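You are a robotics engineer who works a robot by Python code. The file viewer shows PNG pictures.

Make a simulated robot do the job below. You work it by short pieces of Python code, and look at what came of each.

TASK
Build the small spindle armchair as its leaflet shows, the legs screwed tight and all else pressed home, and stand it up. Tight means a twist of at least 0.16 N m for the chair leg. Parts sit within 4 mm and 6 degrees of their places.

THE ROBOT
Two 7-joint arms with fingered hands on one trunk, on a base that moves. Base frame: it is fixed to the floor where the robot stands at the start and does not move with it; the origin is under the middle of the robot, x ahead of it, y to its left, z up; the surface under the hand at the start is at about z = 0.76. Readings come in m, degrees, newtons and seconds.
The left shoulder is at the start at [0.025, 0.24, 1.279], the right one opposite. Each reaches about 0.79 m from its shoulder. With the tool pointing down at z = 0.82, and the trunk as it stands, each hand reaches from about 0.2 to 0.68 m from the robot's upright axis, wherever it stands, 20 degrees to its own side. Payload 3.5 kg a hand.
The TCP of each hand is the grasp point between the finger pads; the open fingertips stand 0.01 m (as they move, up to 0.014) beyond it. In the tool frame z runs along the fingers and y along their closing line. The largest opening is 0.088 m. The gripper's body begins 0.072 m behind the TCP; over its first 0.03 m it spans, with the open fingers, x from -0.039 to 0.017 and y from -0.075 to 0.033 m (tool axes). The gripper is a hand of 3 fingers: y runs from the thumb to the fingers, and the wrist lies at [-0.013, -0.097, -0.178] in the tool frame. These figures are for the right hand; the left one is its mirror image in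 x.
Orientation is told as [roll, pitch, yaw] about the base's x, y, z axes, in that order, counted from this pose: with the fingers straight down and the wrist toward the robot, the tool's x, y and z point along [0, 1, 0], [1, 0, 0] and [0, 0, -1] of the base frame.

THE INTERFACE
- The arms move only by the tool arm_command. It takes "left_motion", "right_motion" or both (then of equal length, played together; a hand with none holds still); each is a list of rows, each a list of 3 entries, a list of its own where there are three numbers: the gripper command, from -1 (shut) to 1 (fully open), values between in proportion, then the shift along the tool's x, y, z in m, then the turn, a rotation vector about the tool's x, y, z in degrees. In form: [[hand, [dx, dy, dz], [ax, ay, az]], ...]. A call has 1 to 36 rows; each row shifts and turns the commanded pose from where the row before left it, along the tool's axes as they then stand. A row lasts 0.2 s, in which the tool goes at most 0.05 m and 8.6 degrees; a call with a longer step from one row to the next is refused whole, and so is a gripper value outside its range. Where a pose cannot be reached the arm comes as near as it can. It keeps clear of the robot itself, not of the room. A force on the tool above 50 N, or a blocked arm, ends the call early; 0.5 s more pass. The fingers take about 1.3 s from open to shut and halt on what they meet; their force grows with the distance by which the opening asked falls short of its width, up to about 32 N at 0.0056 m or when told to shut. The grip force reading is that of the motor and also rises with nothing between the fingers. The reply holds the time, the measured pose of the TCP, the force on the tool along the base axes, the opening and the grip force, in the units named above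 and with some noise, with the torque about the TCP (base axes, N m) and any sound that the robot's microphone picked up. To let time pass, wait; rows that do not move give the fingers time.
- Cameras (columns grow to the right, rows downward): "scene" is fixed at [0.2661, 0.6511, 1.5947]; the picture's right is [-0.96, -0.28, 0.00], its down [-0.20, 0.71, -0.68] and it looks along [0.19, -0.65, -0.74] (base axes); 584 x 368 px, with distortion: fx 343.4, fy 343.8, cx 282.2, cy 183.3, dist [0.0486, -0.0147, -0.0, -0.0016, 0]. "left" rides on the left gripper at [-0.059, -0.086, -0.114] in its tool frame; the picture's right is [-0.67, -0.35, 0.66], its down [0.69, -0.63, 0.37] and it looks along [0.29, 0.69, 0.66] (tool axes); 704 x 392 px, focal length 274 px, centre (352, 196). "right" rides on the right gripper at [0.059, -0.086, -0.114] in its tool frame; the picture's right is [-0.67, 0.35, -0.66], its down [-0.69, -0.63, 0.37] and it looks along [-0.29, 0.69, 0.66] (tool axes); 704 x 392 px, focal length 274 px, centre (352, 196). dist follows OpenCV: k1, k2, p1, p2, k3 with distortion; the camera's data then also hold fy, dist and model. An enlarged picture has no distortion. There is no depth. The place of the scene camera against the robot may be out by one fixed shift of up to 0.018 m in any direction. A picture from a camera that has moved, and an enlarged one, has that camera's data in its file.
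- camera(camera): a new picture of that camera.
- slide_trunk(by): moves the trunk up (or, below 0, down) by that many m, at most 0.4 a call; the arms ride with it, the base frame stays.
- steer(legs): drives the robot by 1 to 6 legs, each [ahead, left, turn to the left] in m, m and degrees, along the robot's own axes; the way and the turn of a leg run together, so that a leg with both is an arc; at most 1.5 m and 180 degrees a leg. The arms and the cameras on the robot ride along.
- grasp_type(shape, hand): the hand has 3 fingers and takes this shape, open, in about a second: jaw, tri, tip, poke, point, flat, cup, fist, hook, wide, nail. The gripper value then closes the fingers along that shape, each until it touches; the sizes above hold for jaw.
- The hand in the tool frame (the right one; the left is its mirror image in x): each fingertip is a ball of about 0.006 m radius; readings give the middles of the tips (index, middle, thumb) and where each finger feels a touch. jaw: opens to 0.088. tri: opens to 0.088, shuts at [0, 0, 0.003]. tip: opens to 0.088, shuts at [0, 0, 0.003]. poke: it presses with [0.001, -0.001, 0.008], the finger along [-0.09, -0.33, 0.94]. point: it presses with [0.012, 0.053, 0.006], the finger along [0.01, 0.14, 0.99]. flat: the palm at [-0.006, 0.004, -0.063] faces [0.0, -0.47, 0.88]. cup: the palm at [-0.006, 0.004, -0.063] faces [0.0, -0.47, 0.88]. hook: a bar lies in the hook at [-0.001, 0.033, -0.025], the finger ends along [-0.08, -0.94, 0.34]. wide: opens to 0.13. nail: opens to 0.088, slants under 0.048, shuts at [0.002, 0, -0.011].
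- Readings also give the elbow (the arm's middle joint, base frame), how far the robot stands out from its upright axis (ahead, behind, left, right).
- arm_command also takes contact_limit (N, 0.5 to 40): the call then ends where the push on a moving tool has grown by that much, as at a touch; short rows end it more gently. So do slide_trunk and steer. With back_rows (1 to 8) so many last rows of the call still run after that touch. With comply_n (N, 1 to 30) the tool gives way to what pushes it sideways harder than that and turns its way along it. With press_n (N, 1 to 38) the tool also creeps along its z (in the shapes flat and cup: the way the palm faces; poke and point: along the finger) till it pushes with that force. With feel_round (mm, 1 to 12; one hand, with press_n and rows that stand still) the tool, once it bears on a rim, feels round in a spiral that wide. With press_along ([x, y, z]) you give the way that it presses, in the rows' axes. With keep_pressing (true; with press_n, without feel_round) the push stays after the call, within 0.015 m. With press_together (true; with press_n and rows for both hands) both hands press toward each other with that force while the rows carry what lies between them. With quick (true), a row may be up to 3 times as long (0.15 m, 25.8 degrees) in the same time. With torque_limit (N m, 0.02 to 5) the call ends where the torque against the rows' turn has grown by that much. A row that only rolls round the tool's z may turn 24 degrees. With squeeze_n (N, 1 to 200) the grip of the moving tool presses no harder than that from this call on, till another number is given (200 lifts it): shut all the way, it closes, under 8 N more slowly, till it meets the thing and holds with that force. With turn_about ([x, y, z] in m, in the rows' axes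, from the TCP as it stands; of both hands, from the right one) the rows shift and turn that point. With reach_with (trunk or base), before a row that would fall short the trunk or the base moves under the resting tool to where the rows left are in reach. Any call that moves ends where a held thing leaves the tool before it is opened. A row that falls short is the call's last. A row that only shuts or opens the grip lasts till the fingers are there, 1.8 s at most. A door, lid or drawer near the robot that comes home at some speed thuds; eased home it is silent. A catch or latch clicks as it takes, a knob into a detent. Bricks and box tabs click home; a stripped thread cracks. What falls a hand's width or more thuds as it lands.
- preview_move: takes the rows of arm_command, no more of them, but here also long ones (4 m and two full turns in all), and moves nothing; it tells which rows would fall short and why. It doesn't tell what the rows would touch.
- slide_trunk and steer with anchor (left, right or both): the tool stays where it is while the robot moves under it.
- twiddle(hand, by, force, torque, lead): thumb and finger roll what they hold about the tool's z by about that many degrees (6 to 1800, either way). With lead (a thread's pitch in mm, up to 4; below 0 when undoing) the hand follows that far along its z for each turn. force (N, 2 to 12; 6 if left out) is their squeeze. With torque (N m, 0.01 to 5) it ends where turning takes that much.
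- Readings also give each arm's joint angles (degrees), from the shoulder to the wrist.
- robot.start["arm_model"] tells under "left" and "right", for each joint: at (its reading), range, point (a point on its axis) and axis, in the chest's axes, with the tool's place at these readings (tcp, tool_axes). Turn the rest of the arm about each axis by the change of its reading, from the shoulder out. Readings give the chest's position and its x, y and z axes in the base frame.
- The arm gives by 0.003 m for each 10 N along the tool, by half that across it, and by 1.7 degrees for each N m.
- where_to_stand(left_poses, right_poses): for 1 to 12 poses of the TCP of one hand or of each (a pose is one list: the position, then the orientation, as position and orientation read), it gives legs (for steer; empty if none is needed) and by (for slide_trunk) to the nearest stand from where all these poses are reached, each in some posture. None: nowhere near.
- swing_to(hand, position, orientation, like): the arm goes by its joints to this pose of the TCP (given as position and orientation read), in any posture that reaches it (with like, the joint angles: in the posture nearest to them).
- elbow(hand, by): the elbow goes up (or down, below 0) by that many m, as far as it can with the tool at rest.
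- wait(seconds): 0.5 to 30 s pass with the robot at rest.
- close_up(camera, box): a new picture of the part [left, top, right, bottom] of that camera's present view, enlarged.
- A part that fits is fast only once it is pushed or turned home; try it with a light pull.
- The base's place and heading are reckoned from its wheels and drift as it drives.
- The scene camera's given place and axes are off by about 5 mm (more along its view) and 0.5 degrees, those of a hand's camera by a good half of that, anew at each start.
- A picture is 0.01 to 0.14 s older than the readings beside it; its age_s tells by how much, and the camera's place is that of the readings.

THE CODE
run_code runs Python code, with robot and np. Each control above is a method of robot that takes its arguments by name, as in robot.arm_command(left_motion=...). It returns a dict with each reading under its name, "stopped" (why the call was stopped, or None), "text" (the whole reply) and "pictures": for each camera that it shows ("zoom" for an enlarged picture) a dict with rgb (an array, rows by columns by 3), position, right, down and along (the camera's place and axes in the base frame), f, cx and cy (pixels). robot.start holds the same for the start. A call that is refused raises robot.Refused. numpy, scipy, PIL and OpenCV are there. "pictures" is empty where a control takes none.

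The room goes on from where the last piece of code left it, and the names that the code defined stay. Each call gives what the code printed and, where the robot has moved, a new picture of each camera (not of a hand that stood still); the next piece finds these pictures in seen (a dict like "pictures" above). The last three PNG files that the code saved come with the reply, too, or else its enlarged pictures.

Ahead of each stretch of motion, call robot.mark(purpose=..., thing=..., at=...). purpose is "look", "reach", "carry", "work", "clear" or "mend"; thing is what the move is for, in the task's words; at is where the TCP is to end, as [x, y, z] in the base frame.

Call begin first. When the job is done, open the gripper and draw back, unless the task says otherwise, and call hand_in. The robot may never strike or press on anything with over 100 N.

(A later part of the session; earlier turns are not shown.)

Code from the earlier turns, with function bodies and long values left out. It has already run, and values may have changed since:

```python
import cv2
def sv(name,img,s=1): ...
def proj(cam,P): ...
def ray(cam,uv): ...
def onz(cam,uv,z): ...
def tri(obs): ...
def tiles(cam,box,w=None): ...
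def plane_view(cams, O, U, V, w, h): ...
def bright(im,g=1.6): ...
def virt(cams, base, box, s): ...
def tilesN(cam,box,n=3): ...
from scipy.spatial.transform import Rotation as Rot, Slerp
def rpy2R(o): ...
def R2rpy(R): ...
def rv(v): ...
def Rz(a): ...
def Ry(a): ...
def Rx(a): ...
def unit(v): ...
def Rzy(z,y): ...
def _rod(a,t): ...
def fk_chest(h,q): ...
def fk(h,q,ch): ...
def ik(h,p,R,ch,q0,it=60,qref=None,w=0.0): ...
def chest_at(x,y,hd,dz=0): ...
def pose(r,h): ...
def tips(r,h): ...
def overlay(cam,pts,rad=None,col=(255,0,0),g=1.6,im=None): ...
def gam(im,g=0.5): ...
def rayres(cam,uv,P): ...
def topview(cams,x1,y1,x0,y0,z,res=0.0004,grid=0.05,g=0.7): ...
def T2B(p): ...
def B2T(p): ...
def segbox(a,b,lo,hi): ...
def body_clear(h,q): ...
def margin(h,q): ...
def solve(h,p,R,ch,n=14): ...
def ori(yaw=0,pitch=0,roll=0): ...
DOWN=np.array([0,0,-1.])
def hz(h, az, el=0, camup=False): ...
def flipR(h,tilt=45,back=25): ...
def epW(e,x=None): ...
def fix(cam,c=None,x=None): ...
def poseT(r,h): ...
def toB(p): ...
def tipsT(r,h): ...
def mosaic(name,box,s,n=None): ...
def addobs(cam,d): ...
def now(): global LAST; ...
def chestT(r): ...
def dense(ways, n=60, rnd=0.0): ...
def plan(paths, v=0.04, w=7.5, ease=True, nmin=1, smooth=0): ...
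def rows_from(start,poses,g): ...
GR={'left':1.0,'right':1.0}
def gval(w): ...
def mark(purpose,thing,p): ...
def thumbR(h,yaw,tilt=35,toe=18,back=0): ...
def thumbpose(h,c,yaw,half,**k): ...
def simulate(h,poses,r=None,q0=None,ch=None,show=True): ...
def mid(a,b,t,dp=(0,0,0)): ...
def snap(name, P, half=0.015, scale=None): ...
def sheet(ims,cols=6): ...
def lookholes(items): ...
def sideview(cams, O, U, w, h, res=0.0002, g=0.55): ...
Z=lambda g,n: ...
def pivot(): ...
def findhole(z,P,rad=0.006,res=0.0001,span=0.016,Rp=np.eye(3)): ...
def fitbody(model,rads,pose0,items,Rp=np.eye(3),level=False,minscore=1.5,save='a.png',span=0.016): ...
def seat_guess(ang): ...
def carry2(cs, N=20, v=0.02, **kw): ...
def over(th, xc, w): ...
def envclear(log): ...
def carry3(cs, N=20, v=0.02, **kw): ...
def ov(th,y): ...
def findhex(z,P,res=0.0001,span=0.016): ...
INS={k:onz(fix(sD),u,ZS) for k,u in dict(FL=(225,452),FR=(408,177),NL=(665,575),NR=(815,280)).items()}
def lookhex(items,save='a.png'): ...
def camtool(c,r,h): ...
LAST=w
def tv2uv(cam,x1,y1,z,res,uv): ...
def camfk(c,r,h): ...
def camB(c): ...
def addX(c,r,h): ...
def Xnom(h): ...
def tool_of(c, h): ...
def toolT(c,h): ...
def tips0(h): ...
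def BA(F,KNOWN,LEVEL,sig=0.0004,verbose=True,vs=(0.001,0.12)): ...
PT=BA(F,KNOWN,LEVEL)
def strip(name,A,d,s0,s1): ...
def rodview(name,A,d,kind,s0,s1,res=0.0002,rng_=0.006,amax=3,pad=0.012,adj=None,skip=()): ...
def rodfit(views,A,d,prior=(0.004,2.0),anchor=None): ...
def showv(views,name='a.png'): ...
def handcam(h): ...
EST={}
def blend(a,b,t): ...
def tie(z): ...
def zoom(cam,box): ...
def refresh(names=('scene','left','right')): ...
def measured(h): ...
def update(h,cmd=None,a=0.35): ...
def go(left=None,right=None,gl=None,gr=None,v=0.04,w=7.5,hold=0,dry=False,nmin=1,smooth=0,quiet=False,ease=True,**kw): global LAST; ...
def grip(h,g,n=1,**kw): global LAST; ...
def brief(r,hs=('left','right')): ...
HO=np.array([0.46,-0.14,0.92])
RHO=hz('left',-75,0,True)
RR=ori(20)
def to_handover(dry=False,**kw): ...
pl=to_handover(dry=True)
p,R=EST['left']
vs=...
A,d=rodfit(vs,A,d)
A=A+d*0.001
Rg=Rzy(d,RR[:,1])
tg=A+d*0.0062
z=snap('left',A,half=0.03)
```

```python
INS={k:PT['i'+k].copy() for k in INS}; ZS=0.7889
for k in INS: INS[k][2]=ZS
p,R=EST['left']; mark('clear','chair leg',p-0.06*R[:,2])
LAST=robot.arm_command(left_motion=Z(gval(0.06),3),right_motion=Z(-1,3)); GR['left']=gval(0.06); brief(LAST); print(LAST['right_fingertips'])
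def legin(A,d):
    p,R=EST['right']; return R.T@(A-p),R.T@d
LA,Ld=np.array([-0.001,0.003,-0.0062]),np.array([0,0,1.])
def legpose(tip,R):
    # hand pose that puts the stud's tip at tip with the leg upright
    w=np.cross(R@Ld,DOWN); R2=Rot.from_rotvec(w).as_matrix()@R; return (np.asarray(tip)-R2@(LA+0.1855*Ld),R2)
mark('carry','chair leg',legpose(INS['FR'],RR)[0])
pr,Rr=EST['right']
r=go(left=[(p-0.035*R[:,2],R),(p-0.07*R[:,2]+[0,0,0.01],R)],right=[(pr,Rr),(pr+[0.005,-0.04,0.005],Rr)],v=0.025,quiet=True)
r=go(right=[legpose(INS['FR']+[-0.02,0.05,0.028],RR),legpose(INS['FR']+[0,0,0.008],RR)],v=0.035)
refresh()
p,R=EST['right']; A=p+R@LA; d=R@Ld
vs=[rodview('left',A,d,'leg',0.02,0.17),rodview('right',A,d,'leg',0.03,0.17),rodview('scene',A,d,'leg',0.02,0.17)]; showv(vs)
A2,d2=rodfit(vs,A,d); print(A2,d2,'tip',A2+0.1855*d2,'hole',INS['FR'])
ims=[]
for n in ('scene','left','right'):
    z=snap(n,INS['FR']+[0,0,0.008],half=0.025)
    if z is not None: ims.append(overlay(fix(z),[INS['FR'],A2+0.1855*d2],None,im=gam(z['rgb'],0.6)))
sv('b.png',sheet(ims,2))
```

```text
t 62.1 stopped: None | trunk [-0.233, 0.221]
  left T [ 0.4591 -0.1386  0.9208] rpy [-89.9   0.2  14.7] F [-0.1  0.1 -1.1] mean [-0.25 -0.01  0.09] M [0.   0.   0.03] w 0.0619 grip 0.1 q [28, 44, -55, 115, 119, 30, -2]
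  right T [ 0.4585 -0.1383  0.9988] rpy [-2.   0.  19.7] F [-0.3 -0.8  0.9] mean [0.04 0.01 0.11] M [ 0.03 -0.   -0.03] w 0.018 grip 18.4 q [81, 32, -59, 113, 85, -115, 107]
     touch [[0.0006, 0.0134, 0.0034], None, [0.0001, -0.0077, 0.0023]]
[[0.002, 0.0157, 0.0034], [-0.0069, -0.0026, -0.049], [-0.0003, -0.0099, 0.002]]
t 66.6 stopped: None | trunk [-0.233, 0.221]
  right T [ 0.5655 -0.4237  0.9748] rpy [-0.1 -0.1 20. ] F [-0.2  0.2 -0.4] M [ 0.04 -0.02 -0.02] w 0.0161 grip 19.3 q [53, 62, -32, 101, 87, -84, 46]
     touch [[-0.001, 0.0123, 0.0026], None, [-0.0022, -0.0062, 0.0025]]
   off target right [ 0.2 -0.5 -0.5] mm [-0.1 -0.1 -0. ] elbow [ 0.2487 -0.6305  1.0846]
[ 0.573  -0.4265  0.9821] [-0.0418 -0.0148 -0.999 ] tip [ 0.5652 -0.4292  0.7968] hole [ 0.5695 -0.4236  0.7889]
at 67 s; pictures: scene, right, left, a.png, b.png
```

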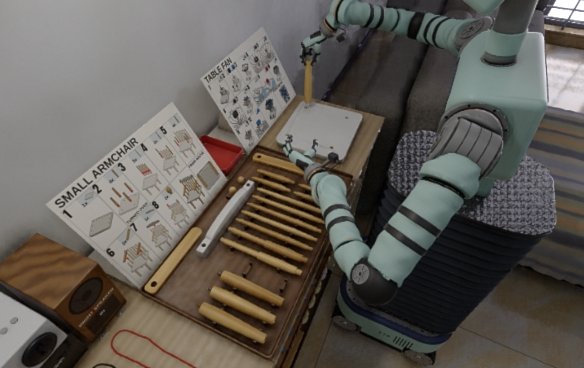

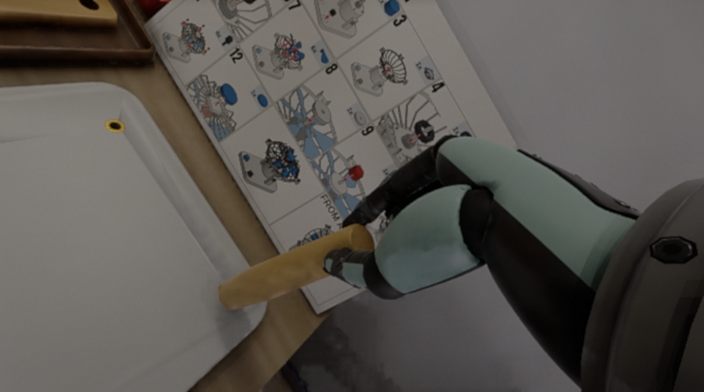

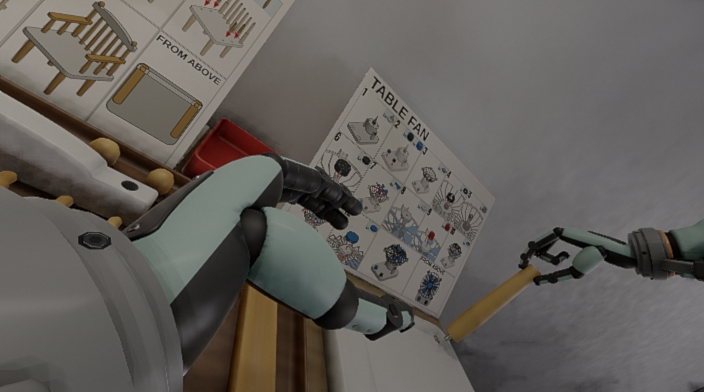

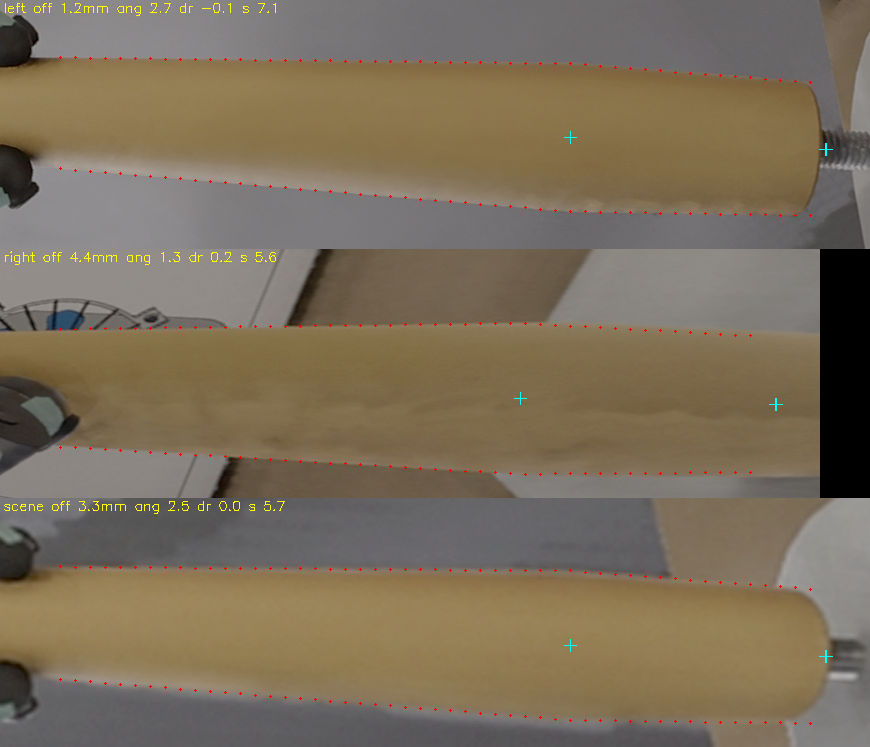

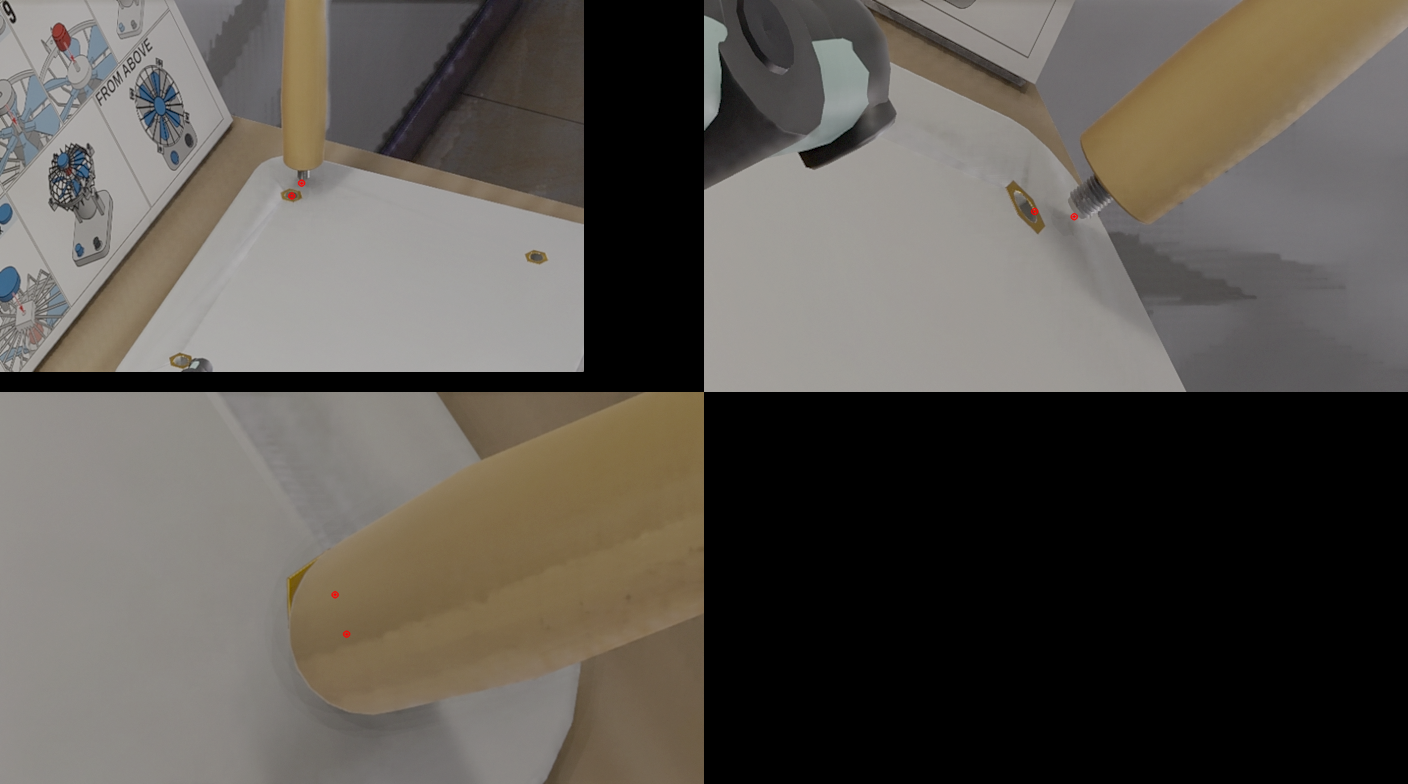

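```python
def anchor_shift(name,k):
    z=snap(name,INS[k])
    if z is None: return None
    uv,Q,r_,o=findhex(z,INS[k])
    if abs(r_-0.0071)>0.0005: return None
    c=fix(z); d=ray(c,uv); e=INS[k]-c['position']; return e-d*(e@d)
def shifted(s): return lambda c: c|dict(position=c['position']+s)
SH={}
def measure_leg(k,names=('left','right','scene'),show=True):
    global LA,Ld
    refresh(names); p,R=EST['right']; A=p+R@LA; d=R@Ld; vs=[]
    for n in names:
        s=None
        for kk in sorted(INS,key=lambda j:np.linalg.norm(INS[j]-INS[k])):
            if kk in DONE or (n=='right' and kk==k): continue
            s=anchor_shift(n,kk)
            if s is not None: break
        if s is None: s=np.zeros(3); kk='-'
        print('  ',n,'tied to',kk,np.round(s*1000,1)); SH[n]=s
        v=rodview(n,A,d,'leg',0.03,0.168,adj=shifted(s),amax=4,rng_=0.008)
        if v: vs.append(v)
    if show: showv(vs)
    A2,d2=rodfit(vs,A,d,prior=(0.005,3)); LA,Ld=R.T@(A2-p),R.T@d2
    print('   leg tilt',np.round(np.degrees(d2[:2]),1),'tip - hole mm',np.round((A2+0.1855*d2-INS[k])*1000,1),'in hand',LA,Ld,'res',[round(float(((A2+0.1855*d2-v['C'])@v['N'])*1000),1) for v in vs]); return A2,d2
def tipview(k,A2,d2,names=('scene','left','right'),save='b.png'):
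    ims=[]
    for n in names:
        z=snap(n,INS[k]+[0,0,0.006],half=0.02)
        if z is not None:
            c=shifted(SH.get(n,0))(fix(z)); im=overlay(c,[INS[k],A2+0.1855*d2],None,im=gam(z['rgb'],0.6))
            if n=='scene': q=proj(c,INS[k])[0].astype(int); im=cv2.resize(im[max(0,q[1]-80):q[1]+50,max(0,q[0]-110):q[0]+110],None,fx=3,fy=3,interpolation=cv2.INTER_CUBIC)
            ims.append(im)
    sv(save,sheet(ims,2))
DONE=[]
A2,d2=measure_leg('FR')
r=go(right=[legpose(INS['FR']+[0,0,0.003],EST['right'][1])],v=0.006,w=1.5)
A2,d2=measure_leg('FR'); tipview('FR',A2,d2)
```

```text
left tied to FR [-1.5 -1.4  1.3]
   right tied to FL [ 1.  -0.2  0.2]
   scene tied to FR [ 0.1  0.  -0. ]
   leg tilt [-2.4 -0.8] tip - hole mm [-5.5 -5.3  7.9] in hand [-0.0043  0.0043 -0.0061] [ 0.0033 -0.0456  0.999 ] res [0.2, 0.0, -0.1]
t 67.6 stopped: None | trunk [-0.233, 0.221]
  right T [ 0.5653 -0.4202  0.9697] rpy [ 0.1 -2.8 20.1] F [ 0.4 -0.5 -1. ] M [0.02 0.01 0.02] w 0.0161 grip 19.9 q [51, 62, -31, 103, 84, -80, 46]
     touch [[-0.0013, 0.0133, 0.0031], None, [-0.002, -0.0059, 0.0022]]
   off target right [1.1 0.9 0.2] mm [ 0.4 -0.1  0. ] elbow [ 0.2429 -0.6376  1.0795]
   left tied to FR [-1.5 -1.4  1.2]
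   right tied to FL [0.6 0.9 0.7]
   scene tied to FR [ 0.2 -0.   0.1]
   leg tilt [-0.2  0.8] tip - hole mm [-0.5  3.6  3.1] in hand [-0.0035  0.0042 -0.0061] [ 0.0132 -0.046   0.9989] res [0.4, -0.1, -0.3]
at 68 s; pictures: scene, right, a.png, b.png
```

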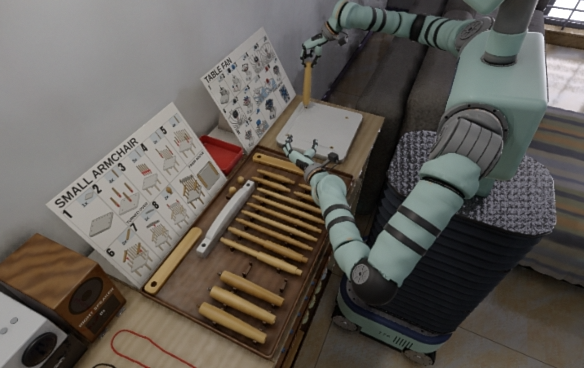

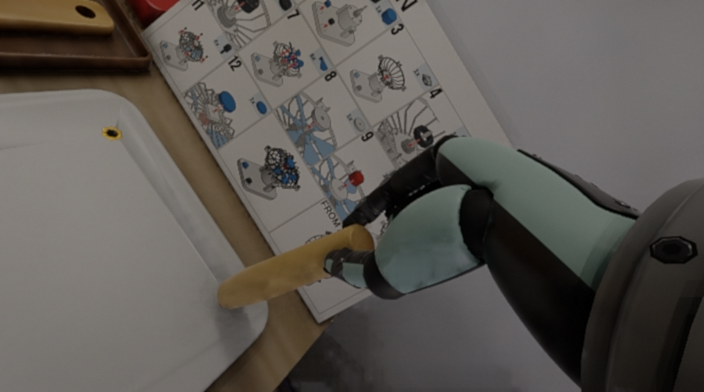

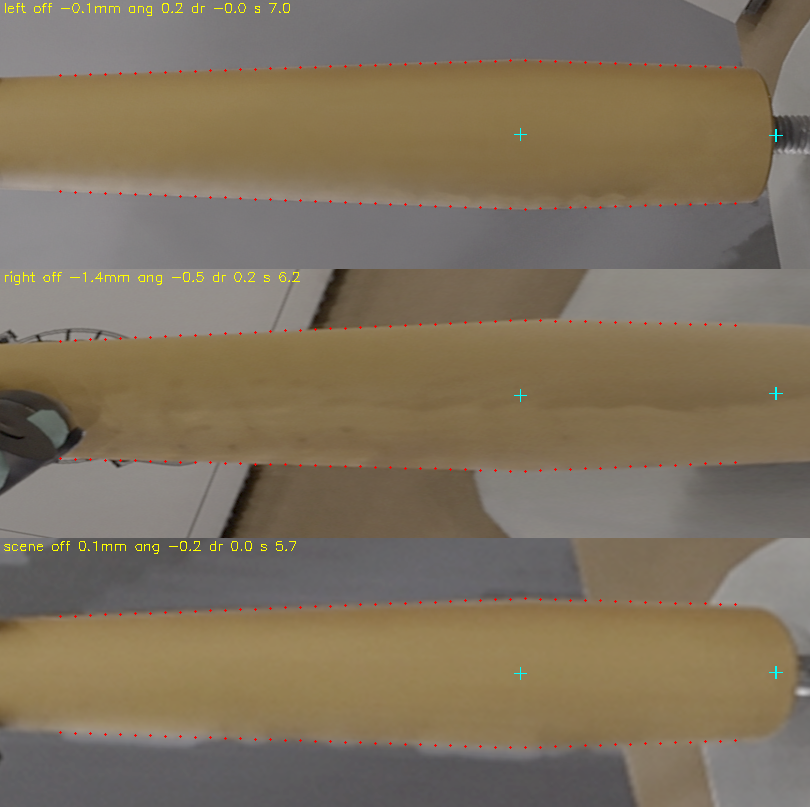

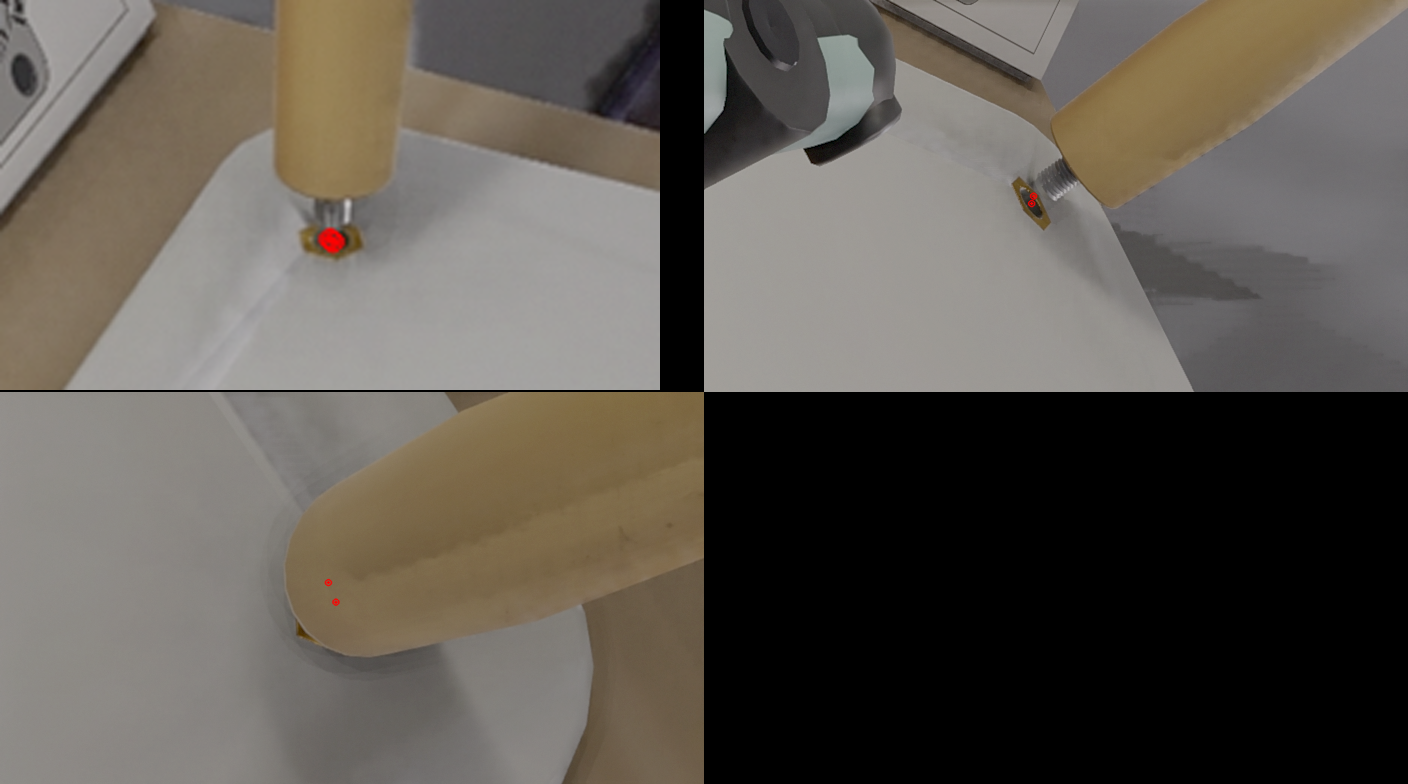

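```python
def hexview(k,A2,d2,name='right'):
    z=snap(name,INS[k],half=0.015); c=shifted(SH.get(name,0))(fix(z)); im=gam(z['rgb'],0.6).copy()
    q=proj(c,[INS[k]+0.0079*np.array([np.cos(a),np.sin(a),0]) for a in np.radians(1.9+60*np.arange(6))]); cv2.polylines(im,[q.astype(np.int32)],True,(255,0,0),1)
    for ds,col in ((0.173,(0,255,255)),(0.170,(0,255,0))):
        q=proj(c,[A2+ds*d2+0.0133*np.array([np.cos(a),np.sin(a),0]) for a in np.radians(np.arange(0,360,10))]); cv2.polylines(im,[q.astype(np.int32)],True,col,1)
    return im
sv('a.png',hexview('FR',A2,d2),2)
```

```text
at 68 s; pictures: a.png
```

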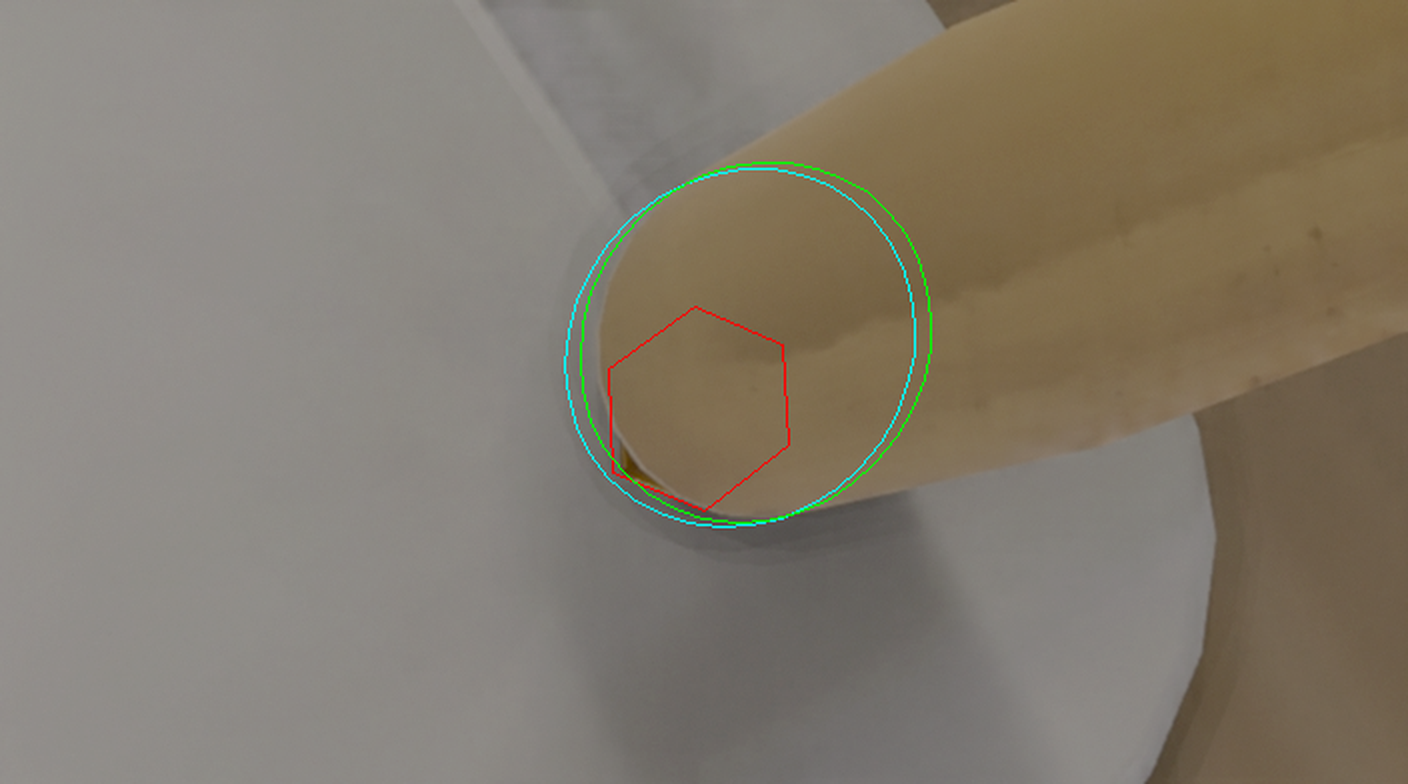

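```python
p,R=EST['right']; LA[2]-=0.003
e=np.array([0.0007,-0.0033,0])
r=go(right=[(p+e+[0,0,-0.002],R)],v=0.005,quiet=True)
p,R=EST['right']
mark('work','chair leg',p+[0,0,-0.016])
r=go(right=[(p+[0,0,-0.012],R)],v=0.002,contact_limit=3,ease=False)
A2,d2=measure_leg('FR'); tipview('FR',A2,d2,('scene','left'))
```

```text
t 70.0 stopped: stopped in row 6 (right hand): the force on the tool changed by as much as was asked; the commanded pose now lies on the row's line, as far along as the tool got | trunk [-0.234, 0.22]
  right T [ 0.5663 -0.4232  0.9629] rpy [ 0.2 -2.8 20. ] F [-0.4  0.5  0.6] M [-0.04 -0.04 -0.01] w 0.0162 grip 20.6 q [50, 62, -31, 103, 83, -79, 45]
     touch [[0.0001, 0.0129, 0.0028], None, [-0.0002, -0.0068, 0.002]]
  + stopped in row 6 (right hand) the force on the tool changed by as much as was asked; the commanded pose now lies on the row's line, as far along as the tool got
   off target right [1.1 0.3 6.5] mm [0.1 0.  0. ] elbow [ 0.2407 -0.6398  1.0747]
   left tied to FR [-1.4 -1.5  1.6]
   right tied to FL [-0.7 -0.3 -0.5]
   scene tied to NR [ 0.1 -0.   0.1]
   leg tilt [-0.   1.8] tip - hole mm [-0.4  3.3 -1.2] in hand [-0.0033  0.002  -0.0092] [ 0.0257 -0.0388  0.9989] res [0.2, -0.1, -0.2]
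at 70 s; pictures: scene, right, a.png, b.png
```

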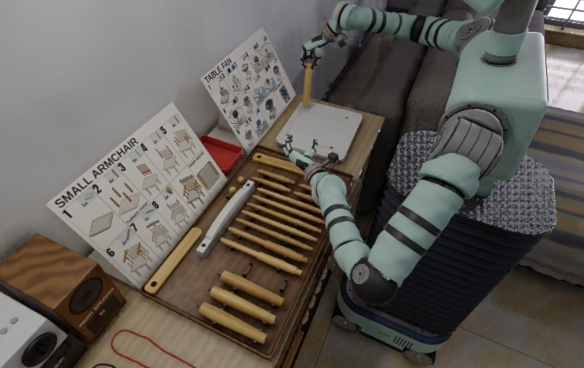

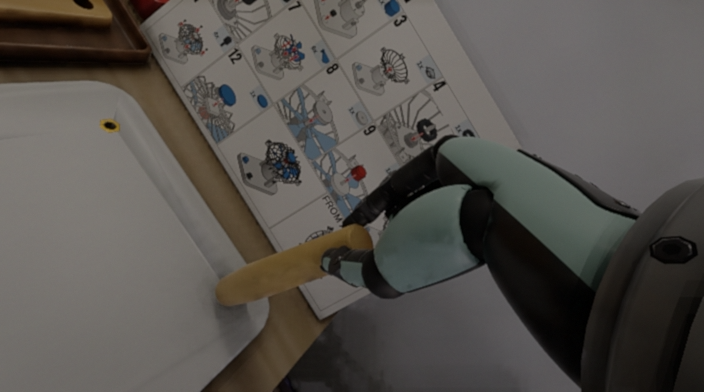

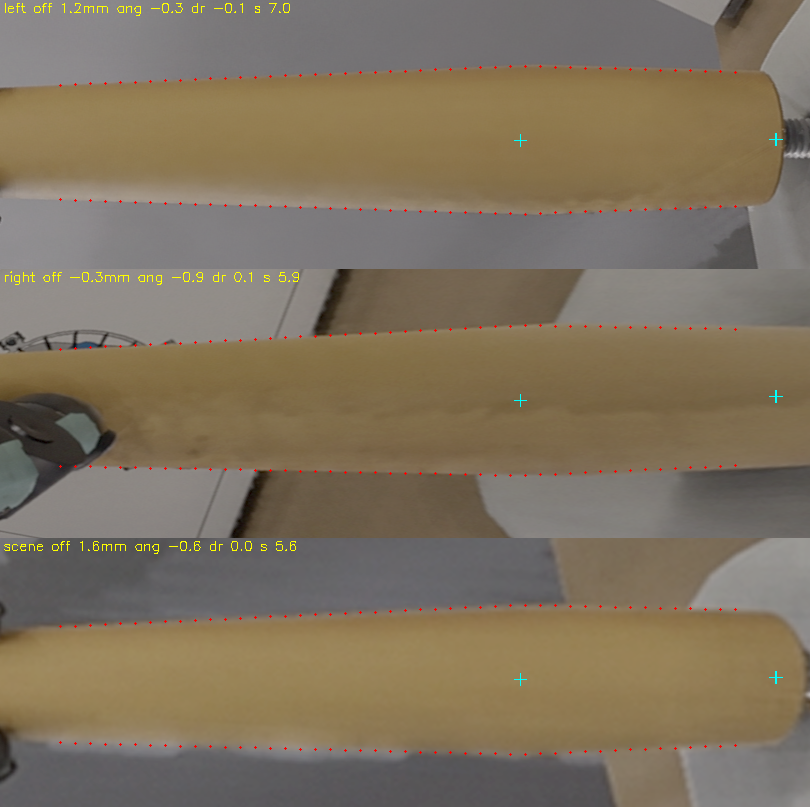

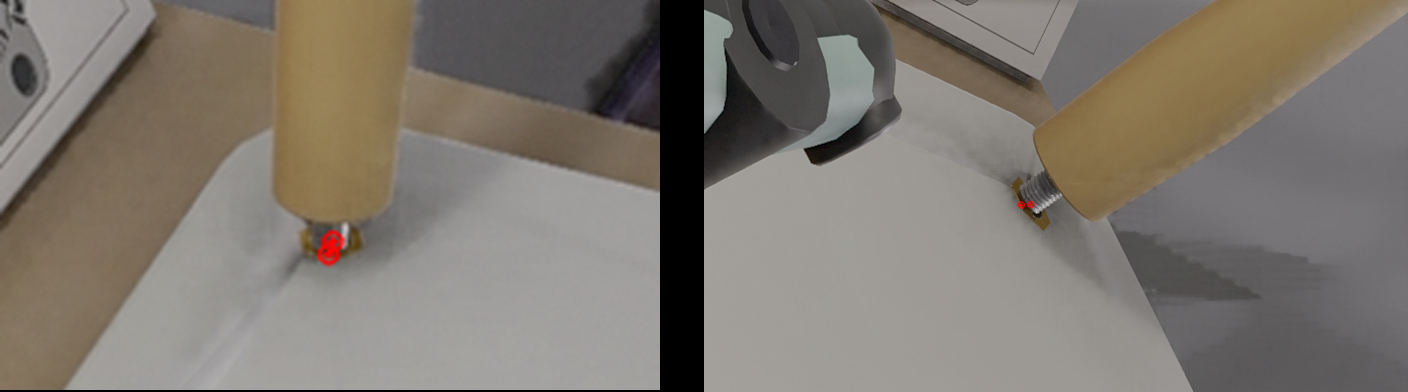

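```python
def upright(name,P,half=0.014,res=0.00004,g=0.6):
    z=snap(name,P,half=half*1.2); c=shifted(SH.get(name,0))(fix(z)); v=unit(P-c['position']); a=unit(np.cross(v,[0,0,1.])); b=np.cross(v,a); n=int(2*half/res)
    cc=dict(position=c['position'],right=a,down=b,along=v,f=np.linalg.norm(P-c['position'])/res,cx=n/2,cy=n/2,fixed=True)
    cc['rgb']=gam(plane_view([c],P-half*a-half*b,a*res,b*res,n,n),g).copy(); return cc
def ring(cc,P,r,col,n=None,im=None):
    an=np.radians(np.arange(0,360,10) if n is None else 1.9+60*np.arange(6)); q=proj(cc,[P+r*np.array([np.cos(a),np.sin(a),0]) for a in an]); cv2.polylines(cc['rgb'],[q.astype(np.int32)],True,col,1)
ims=[]
for n in ('left','scene'):
    cc=upright(n,INS['FR']+[0,0,0.005]); ring(cc,INS['FR'],0.0079,(255,0,0),6); ring(cc,INS['FR'],0.0042,(0,255,0)); ims.append(cc['rgb'])
sv('a.png',np.hstack(ims)); sv('b.png',hexview('FR',A2,d2),1.5)
```

```text
at 70 s; pictures: a.png, b.png
```

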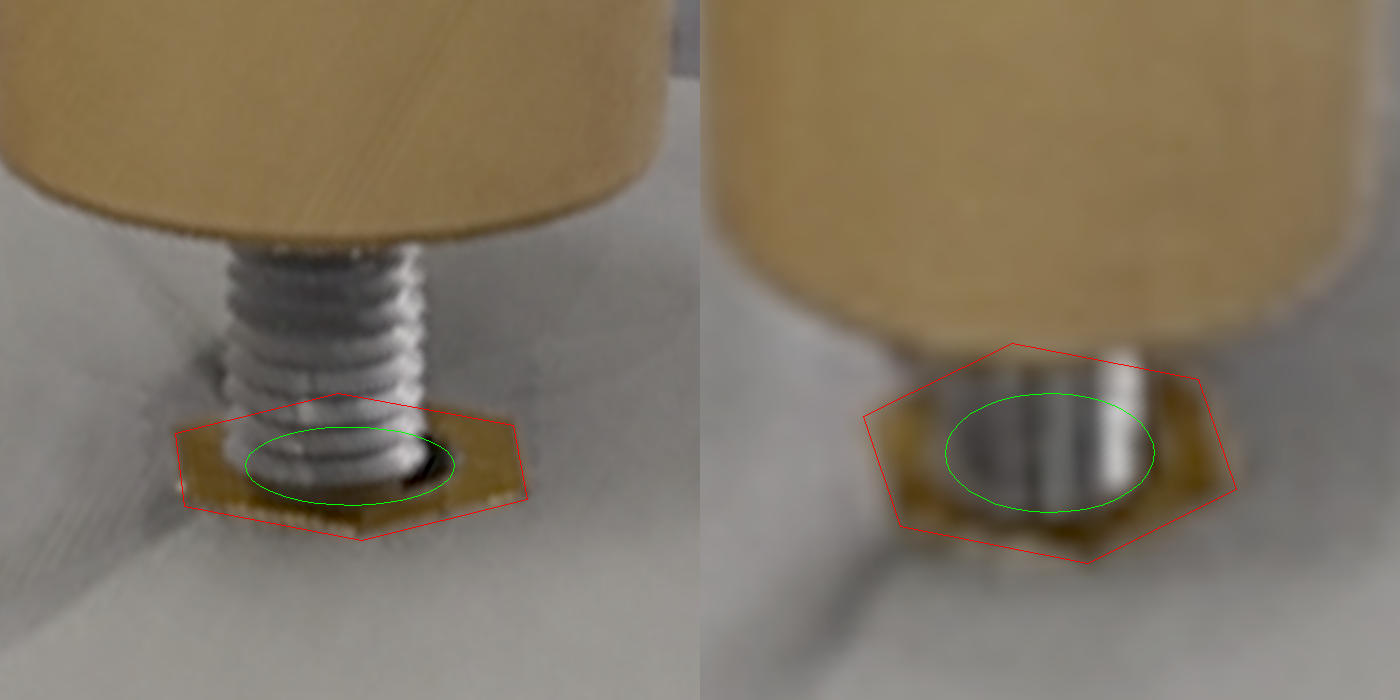

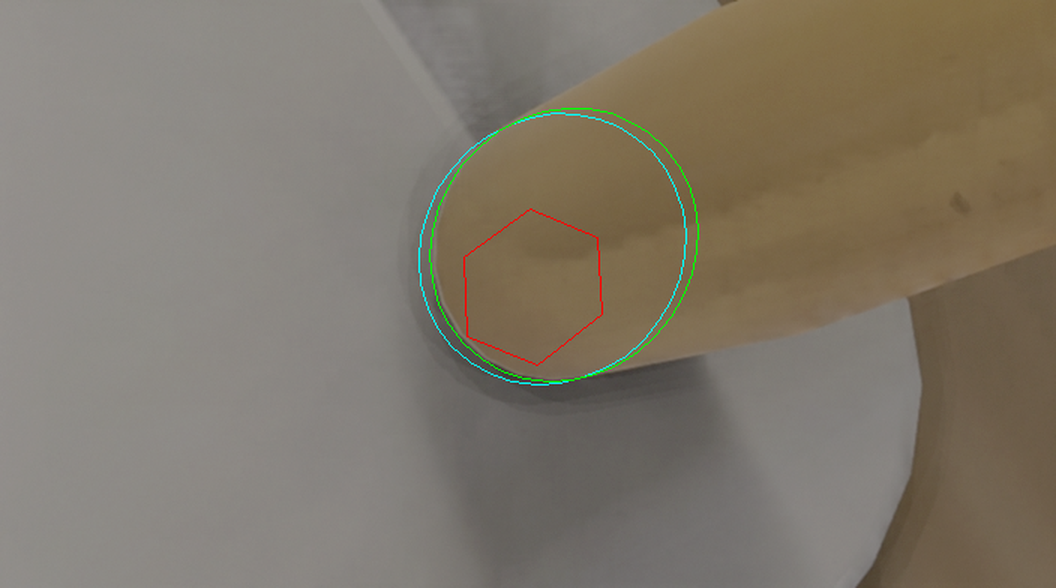

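```python
mark('mend','chair leg',EST['right'][0])
p,R=EST['right']; sw=unit(R[:,0]*[1,1,0]); off=(d2@sw)*0.178
r=go(right=[(p+sw*off,R),(p+sw*off+[0,0,0.002],R)],v=0.002,quiet=True)
def swing():
    refresh(('right',)); p,R=EST['right']; v=rodview('right',p+R@LA,R@Ld,'leg',0.03,0.168,amax=4,rng_=0.008); return round((v['a']+v['b']*(0.1855-v['sm']))*1000,1)
print(swing())
for i in range(3):
    LAST=robot.wait(seconds=0.5); print(LAST['clock'],swing(),LAST['right_mean force'])
A2,d2=measure_leg('FR')
```

```text
-0.9
71.7 -0.5 [0.13, -0.15, -0.78]
72.2 -1.1 [0.14, 0.08, -0.8]
72.7 -1.0 [0.02, -0.16, -0.39]
   left tied to - [0. 0. 0.]
   right tied to FL [-0.4  0.1 -0.1]
   scene tied to NR [ 0.1 -0.   0.1]
   leg tilt [0.2 1.9] tip - hole mm [0.1 8.6 0.8] in hand [-0.0038  0.0037 -0.0091] [ 0.0271 -0.0355  0.999 ] res [-0.8, 0.1, 0.6]
at 73 s; pictures: scene, right, a.png
```

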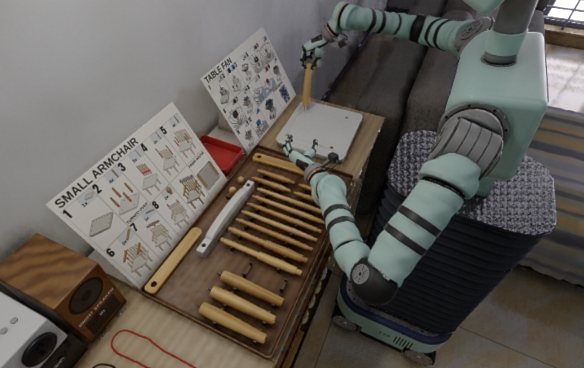

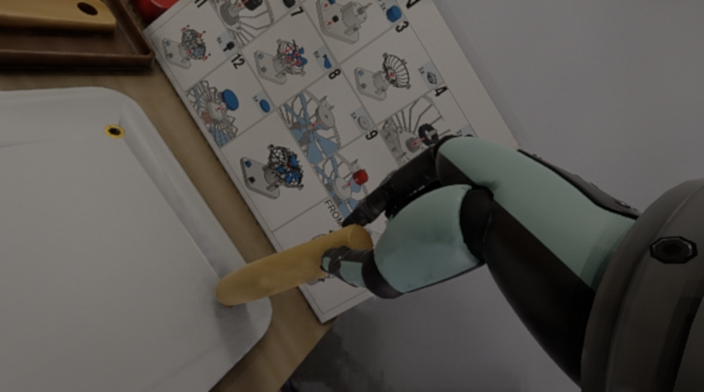

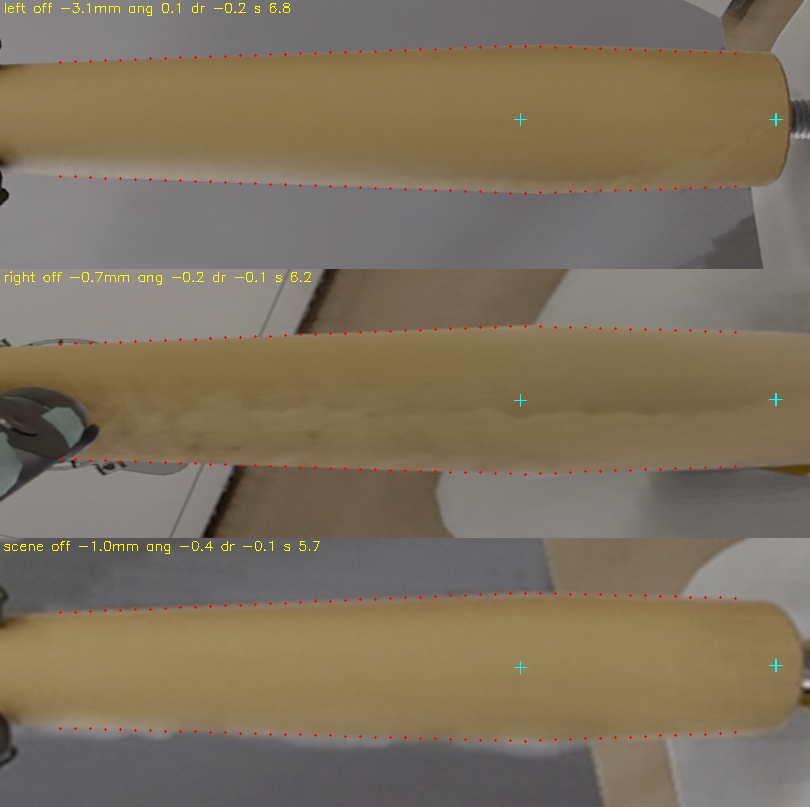

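```python
def anchor_shift(name,k):
    z=snap(name,INS[k])
    if z is None: return None
    uv,Q,r_,o=findhex(z,INS[k])
    if abs(r_-0.0071)>0.0005: return None
    c=fix(z); d=ray(c,uv); e=INS[k]-c['position']; return e-d*(e@d)
SHK={'left':np.array([-0.0015,-0.0014,0.0013])}
def measure_leg(k,names=('left','right','scene'),show=True):
    global LA,Ld
    refresh(names); p,R=EST['right']; A=p+R@LA; d=R@Ld; vs=[]; msg=''
    for n in names:
        s=None; kk='kept'
        if n in SHK: s=SHK[n]
        else:
          for kk in sorted(INS,key=lambda j:np.linalg.norm(INS[j]-INS[k])):
            if kk in DONE or (n=='right' and kk==k): continue
            s=anchor_shift(n,kk)
            if s is not None: break
        if s is None: s=np.zeros(3); kk='-'
        msg+=f" {n}:{kk} {np.round(s*1000,1)}"; SH[n]=s
        v=rodview(n,A,d,'leg',0.03,0.168,adj=shifted(s),amax=4,rng_=0.008)
        if v: vs.append(v)
    if show: showv(vs)
    A2,d2=rodfit(vs,A,d,prior=(0.005,3)); LA,Ld=R.T@(A2-p),R.T@d2
    print(msg); print('   leg tilt',np.round(np.degrees(d2[:2]),1),'tip - hole mm',np.round((A2+0.1855*d2-INS[k])*1000,1),'in hand',LA,Ld,'res',[round(float(((A2+0.1855*d2-v['C'])@v['N'])*1000),1) for v in vs]); return A2,d2
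def ups(k,names=('left','scene'),dz=0.005):
    ims=[]
    for n in names:
        cc=upright(n,INS[k]+[0,0,dz],res=0.00007); ring(cc,INS[k],0.0079,(255,0,0),6); ring(cc,INS[k],0.0042,(0,255,0)); ims.append(cc['rgb'])
    sv('b.png',np.hstack(ims))
A2,d2=measure_leg('FR',show=False)
r=go(right=[legpose(INS['FR']+[0,0,0.002],EST['right'][1])],v=0.004,w=1.0,hold=1)
A2,d2=measure_leg('FR'); ups('FR')
```

```text
left:kept [-1.5 -1.4  1.3] right:FL [-0.4  0.1 -0.1] scene:NR [ 0.1 -0.   0.1]
   leg tilt [0.2 1.9] tip - hole mm [-1.   8.6  0.8] in hand [-0.0033  0.0027 -0.0092] [ 0.027 -0.036  0.999] res [0.3, -0.1, -0.2]
t 73.6 stopped: None | trunk [-0.234, 0.22]
  right T [ 0.5653 -0.4228  0.9658] rpy [-1.8 -2.  20. ] F [ 0.6 -0.5 -1.4] M [0.03 0.01 0.  ] w 0.0162 grip 20.1 q [51, 62, -32, 104, 83, -82, 47]
     touch [[0.0006, 0.0127, 0.0028], None, [0.0002, -0.0061, 0.0022]]
   off target right [-0.6 -0.7 -0. ] mm [-0.3 -0.1 -0.1] elbow [ 0.2435 -0.634   1.078 ]
 left:kept [-1.5 -1.4  1.3] right:FL [-0.8  0.2 -0.2] scene:FR [ 0.2 -0.1  0.2]
   leg tilt [0.1 0.3] tip - hole mm [-0.4  0.7  2. ] in hand [-0.0031  0.0023 -0.0092] [ 0.0341 -0.0332  0.9989] res [0.4, -0.1, -0.3]
at 74 s; pictures: scene, right, a.png, b.png
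```

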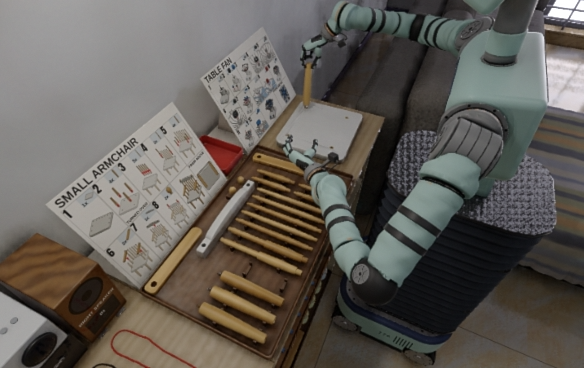

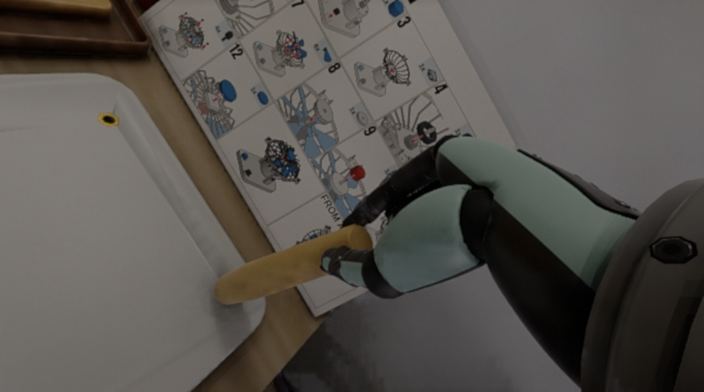

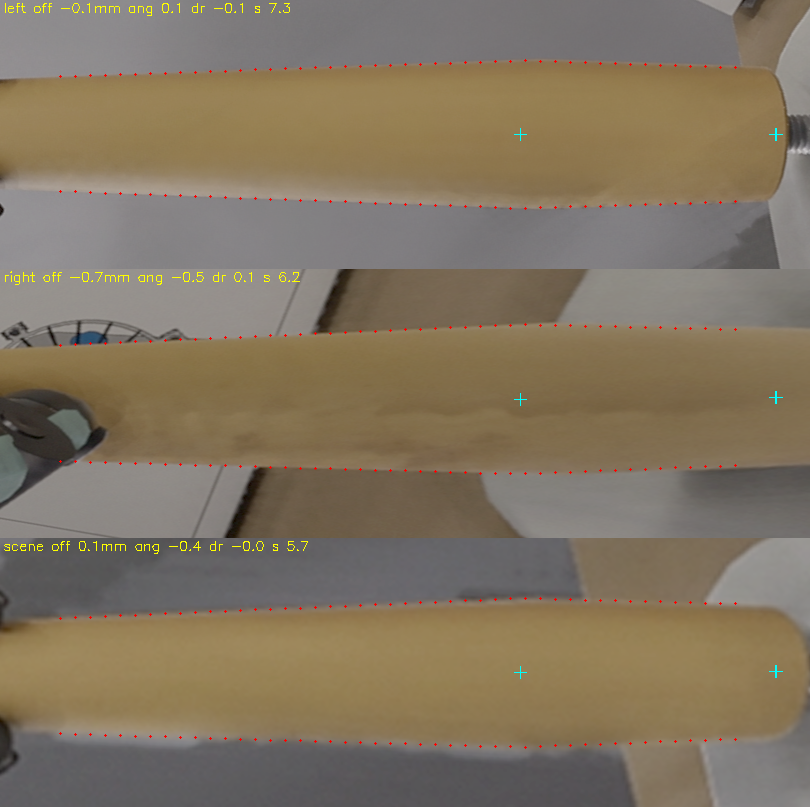

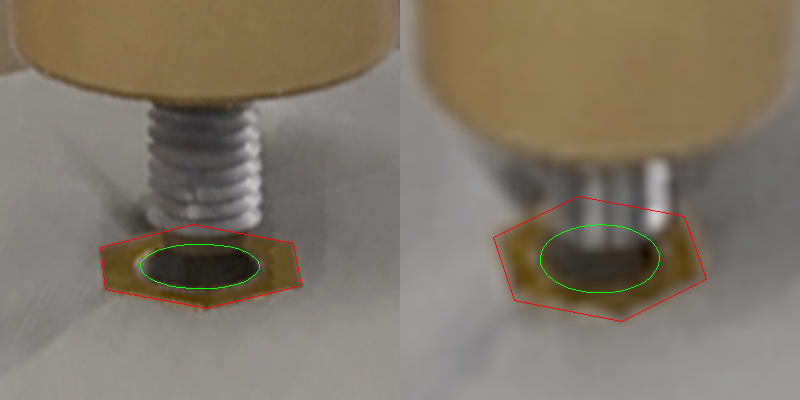

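```python
p,R=EST['right']; mark('work','chair leg',p+[0,0,-0.012])
r=go(right=[(p+[0.0005,-0.0012,-0.003],R)],v=0.003,hold=5,press_n=4,press_along=[float(x) for x in R.T@DOWN])
A2,d2=measure_leg('FR'); ups('FR')
```

```text
t 75.4 stopped: None | trunk [-0.234, 0.22]
  right T [ 0.5648 -0.4207  0.9543] rpy [-2.  -2.2 20.1] F [-0.1  1.6  3.4] mean [-0.2   0.79  0.68] M [0.02 0.01 0.01] w 0.0162 grip 19.7 q [50, 62, -32, 103, 81, -80, 46]
     touch [[-0.0001, 0.0135, 0.0029], None, [0.0002, -0.0067, 0.0021]]
   off target right [-0.9  1.5 -8.9] mm [-0.1 -0.2  0. ] elbow [ 0.2437 -0.6315  1.0718]
 left:kept [-1.5 -1.4  1.3] right:FL [-0.4  0.7  0.2] scene:NR [ 0.3  0.1 -0.1]
   leg tilt [ 0.3 -0.3] tip - hole mm [-0.  -0.1 -9.9] in hand [-0.0027  0.0028 -0.0092] [ 0.028  -0.0351  0.999 ] res [0.4, -0.0, -0.3]
at 75 s; pictures: scene, right, a.png, b.png
```

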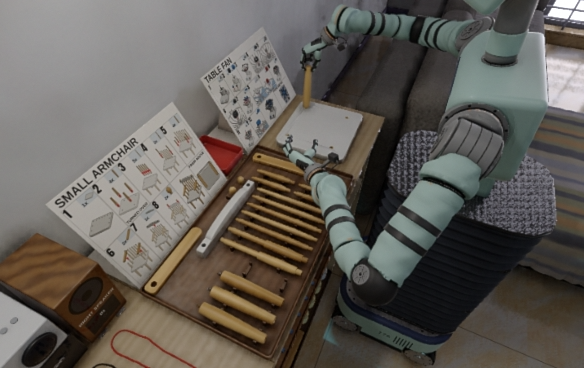

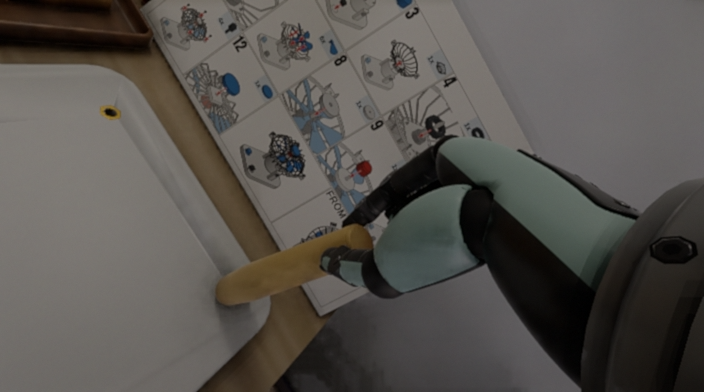

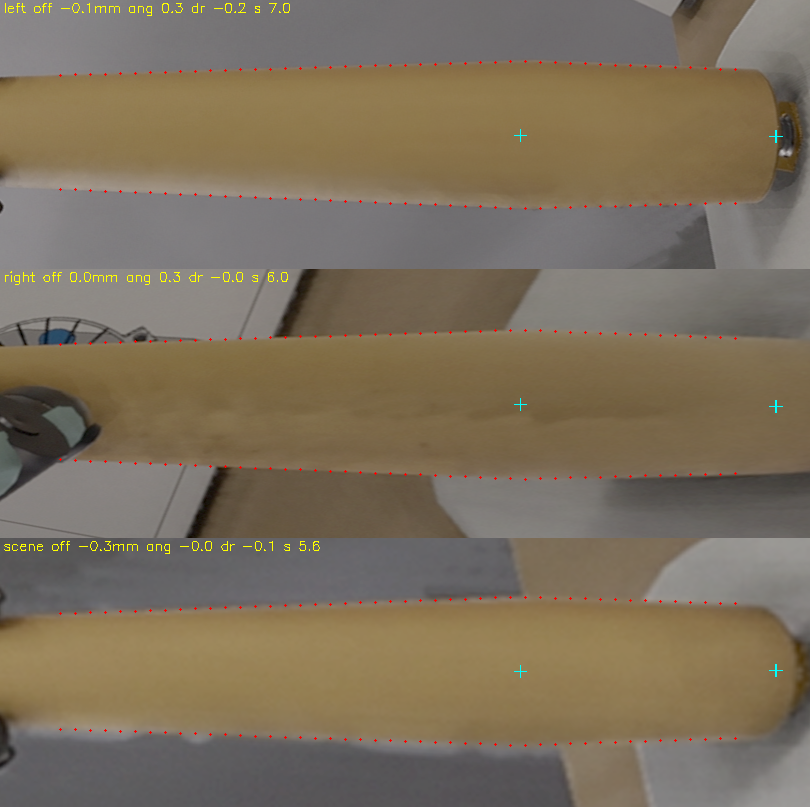

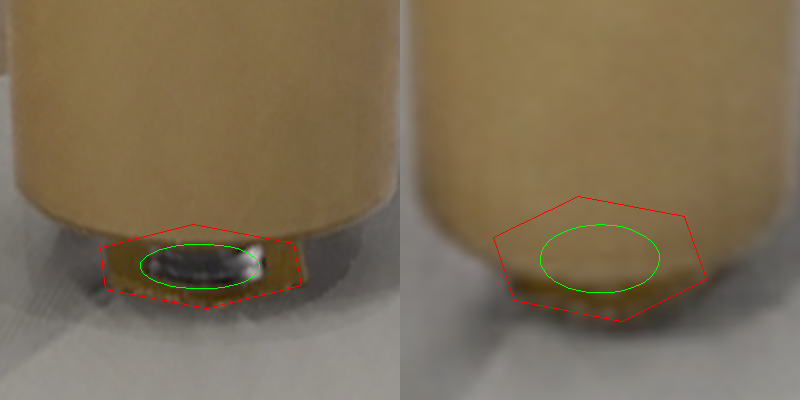

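```python
def tw(by,**kw):
    global LAST
    LAST=robot.twiddle(hand='right',by=by,**kw); brief(LAST,['right']); print('     tips',LAST['right_fingertips']); update('right')
    GR['right']=gval(LAST['right_gripper_width'])
def gapview(k,name='left'):
    cc=upright(name,INS[k]+[0,0,0.008],half=0.018,res=0.00007)
    for g_,col in ((0,(255,0,0)),(0.002,(255,128,0)),(0.004,(0,255,0)),(0.006,(0,255,255))): ring(cc,INS[k]+[0,0,g_],0.0128,col)
    return cc['rgb']
g0=gapview('FR')
tw(360,lead=1.25,force=8,torque=0.22)
refresh(); sv('a.png',np.hstack([g0,gapview('FR')]))
```

```text
t 94.0 stopped: None | trunk [-0.234, 0.22]
  right T [ 0.5661 -0.4231  0.951 ] rpy [-1.7 -2.  20.1] F [ 0.6 -0.1 -0.6] M [-0.01  0.01 -0.03] w 0.0262 grip 0.1 q [50, 61, -32, 103, 81, -80, 46]
  + fingers rolled 363.0
  + strokes 9
     tips [[0.0031, 0.0196, 0.0033], [-0.007, -0.0025, -0.0434], [-0.003, -0.0152, 0.002]]
at 94 s; pictures: scene, right, a.png
```

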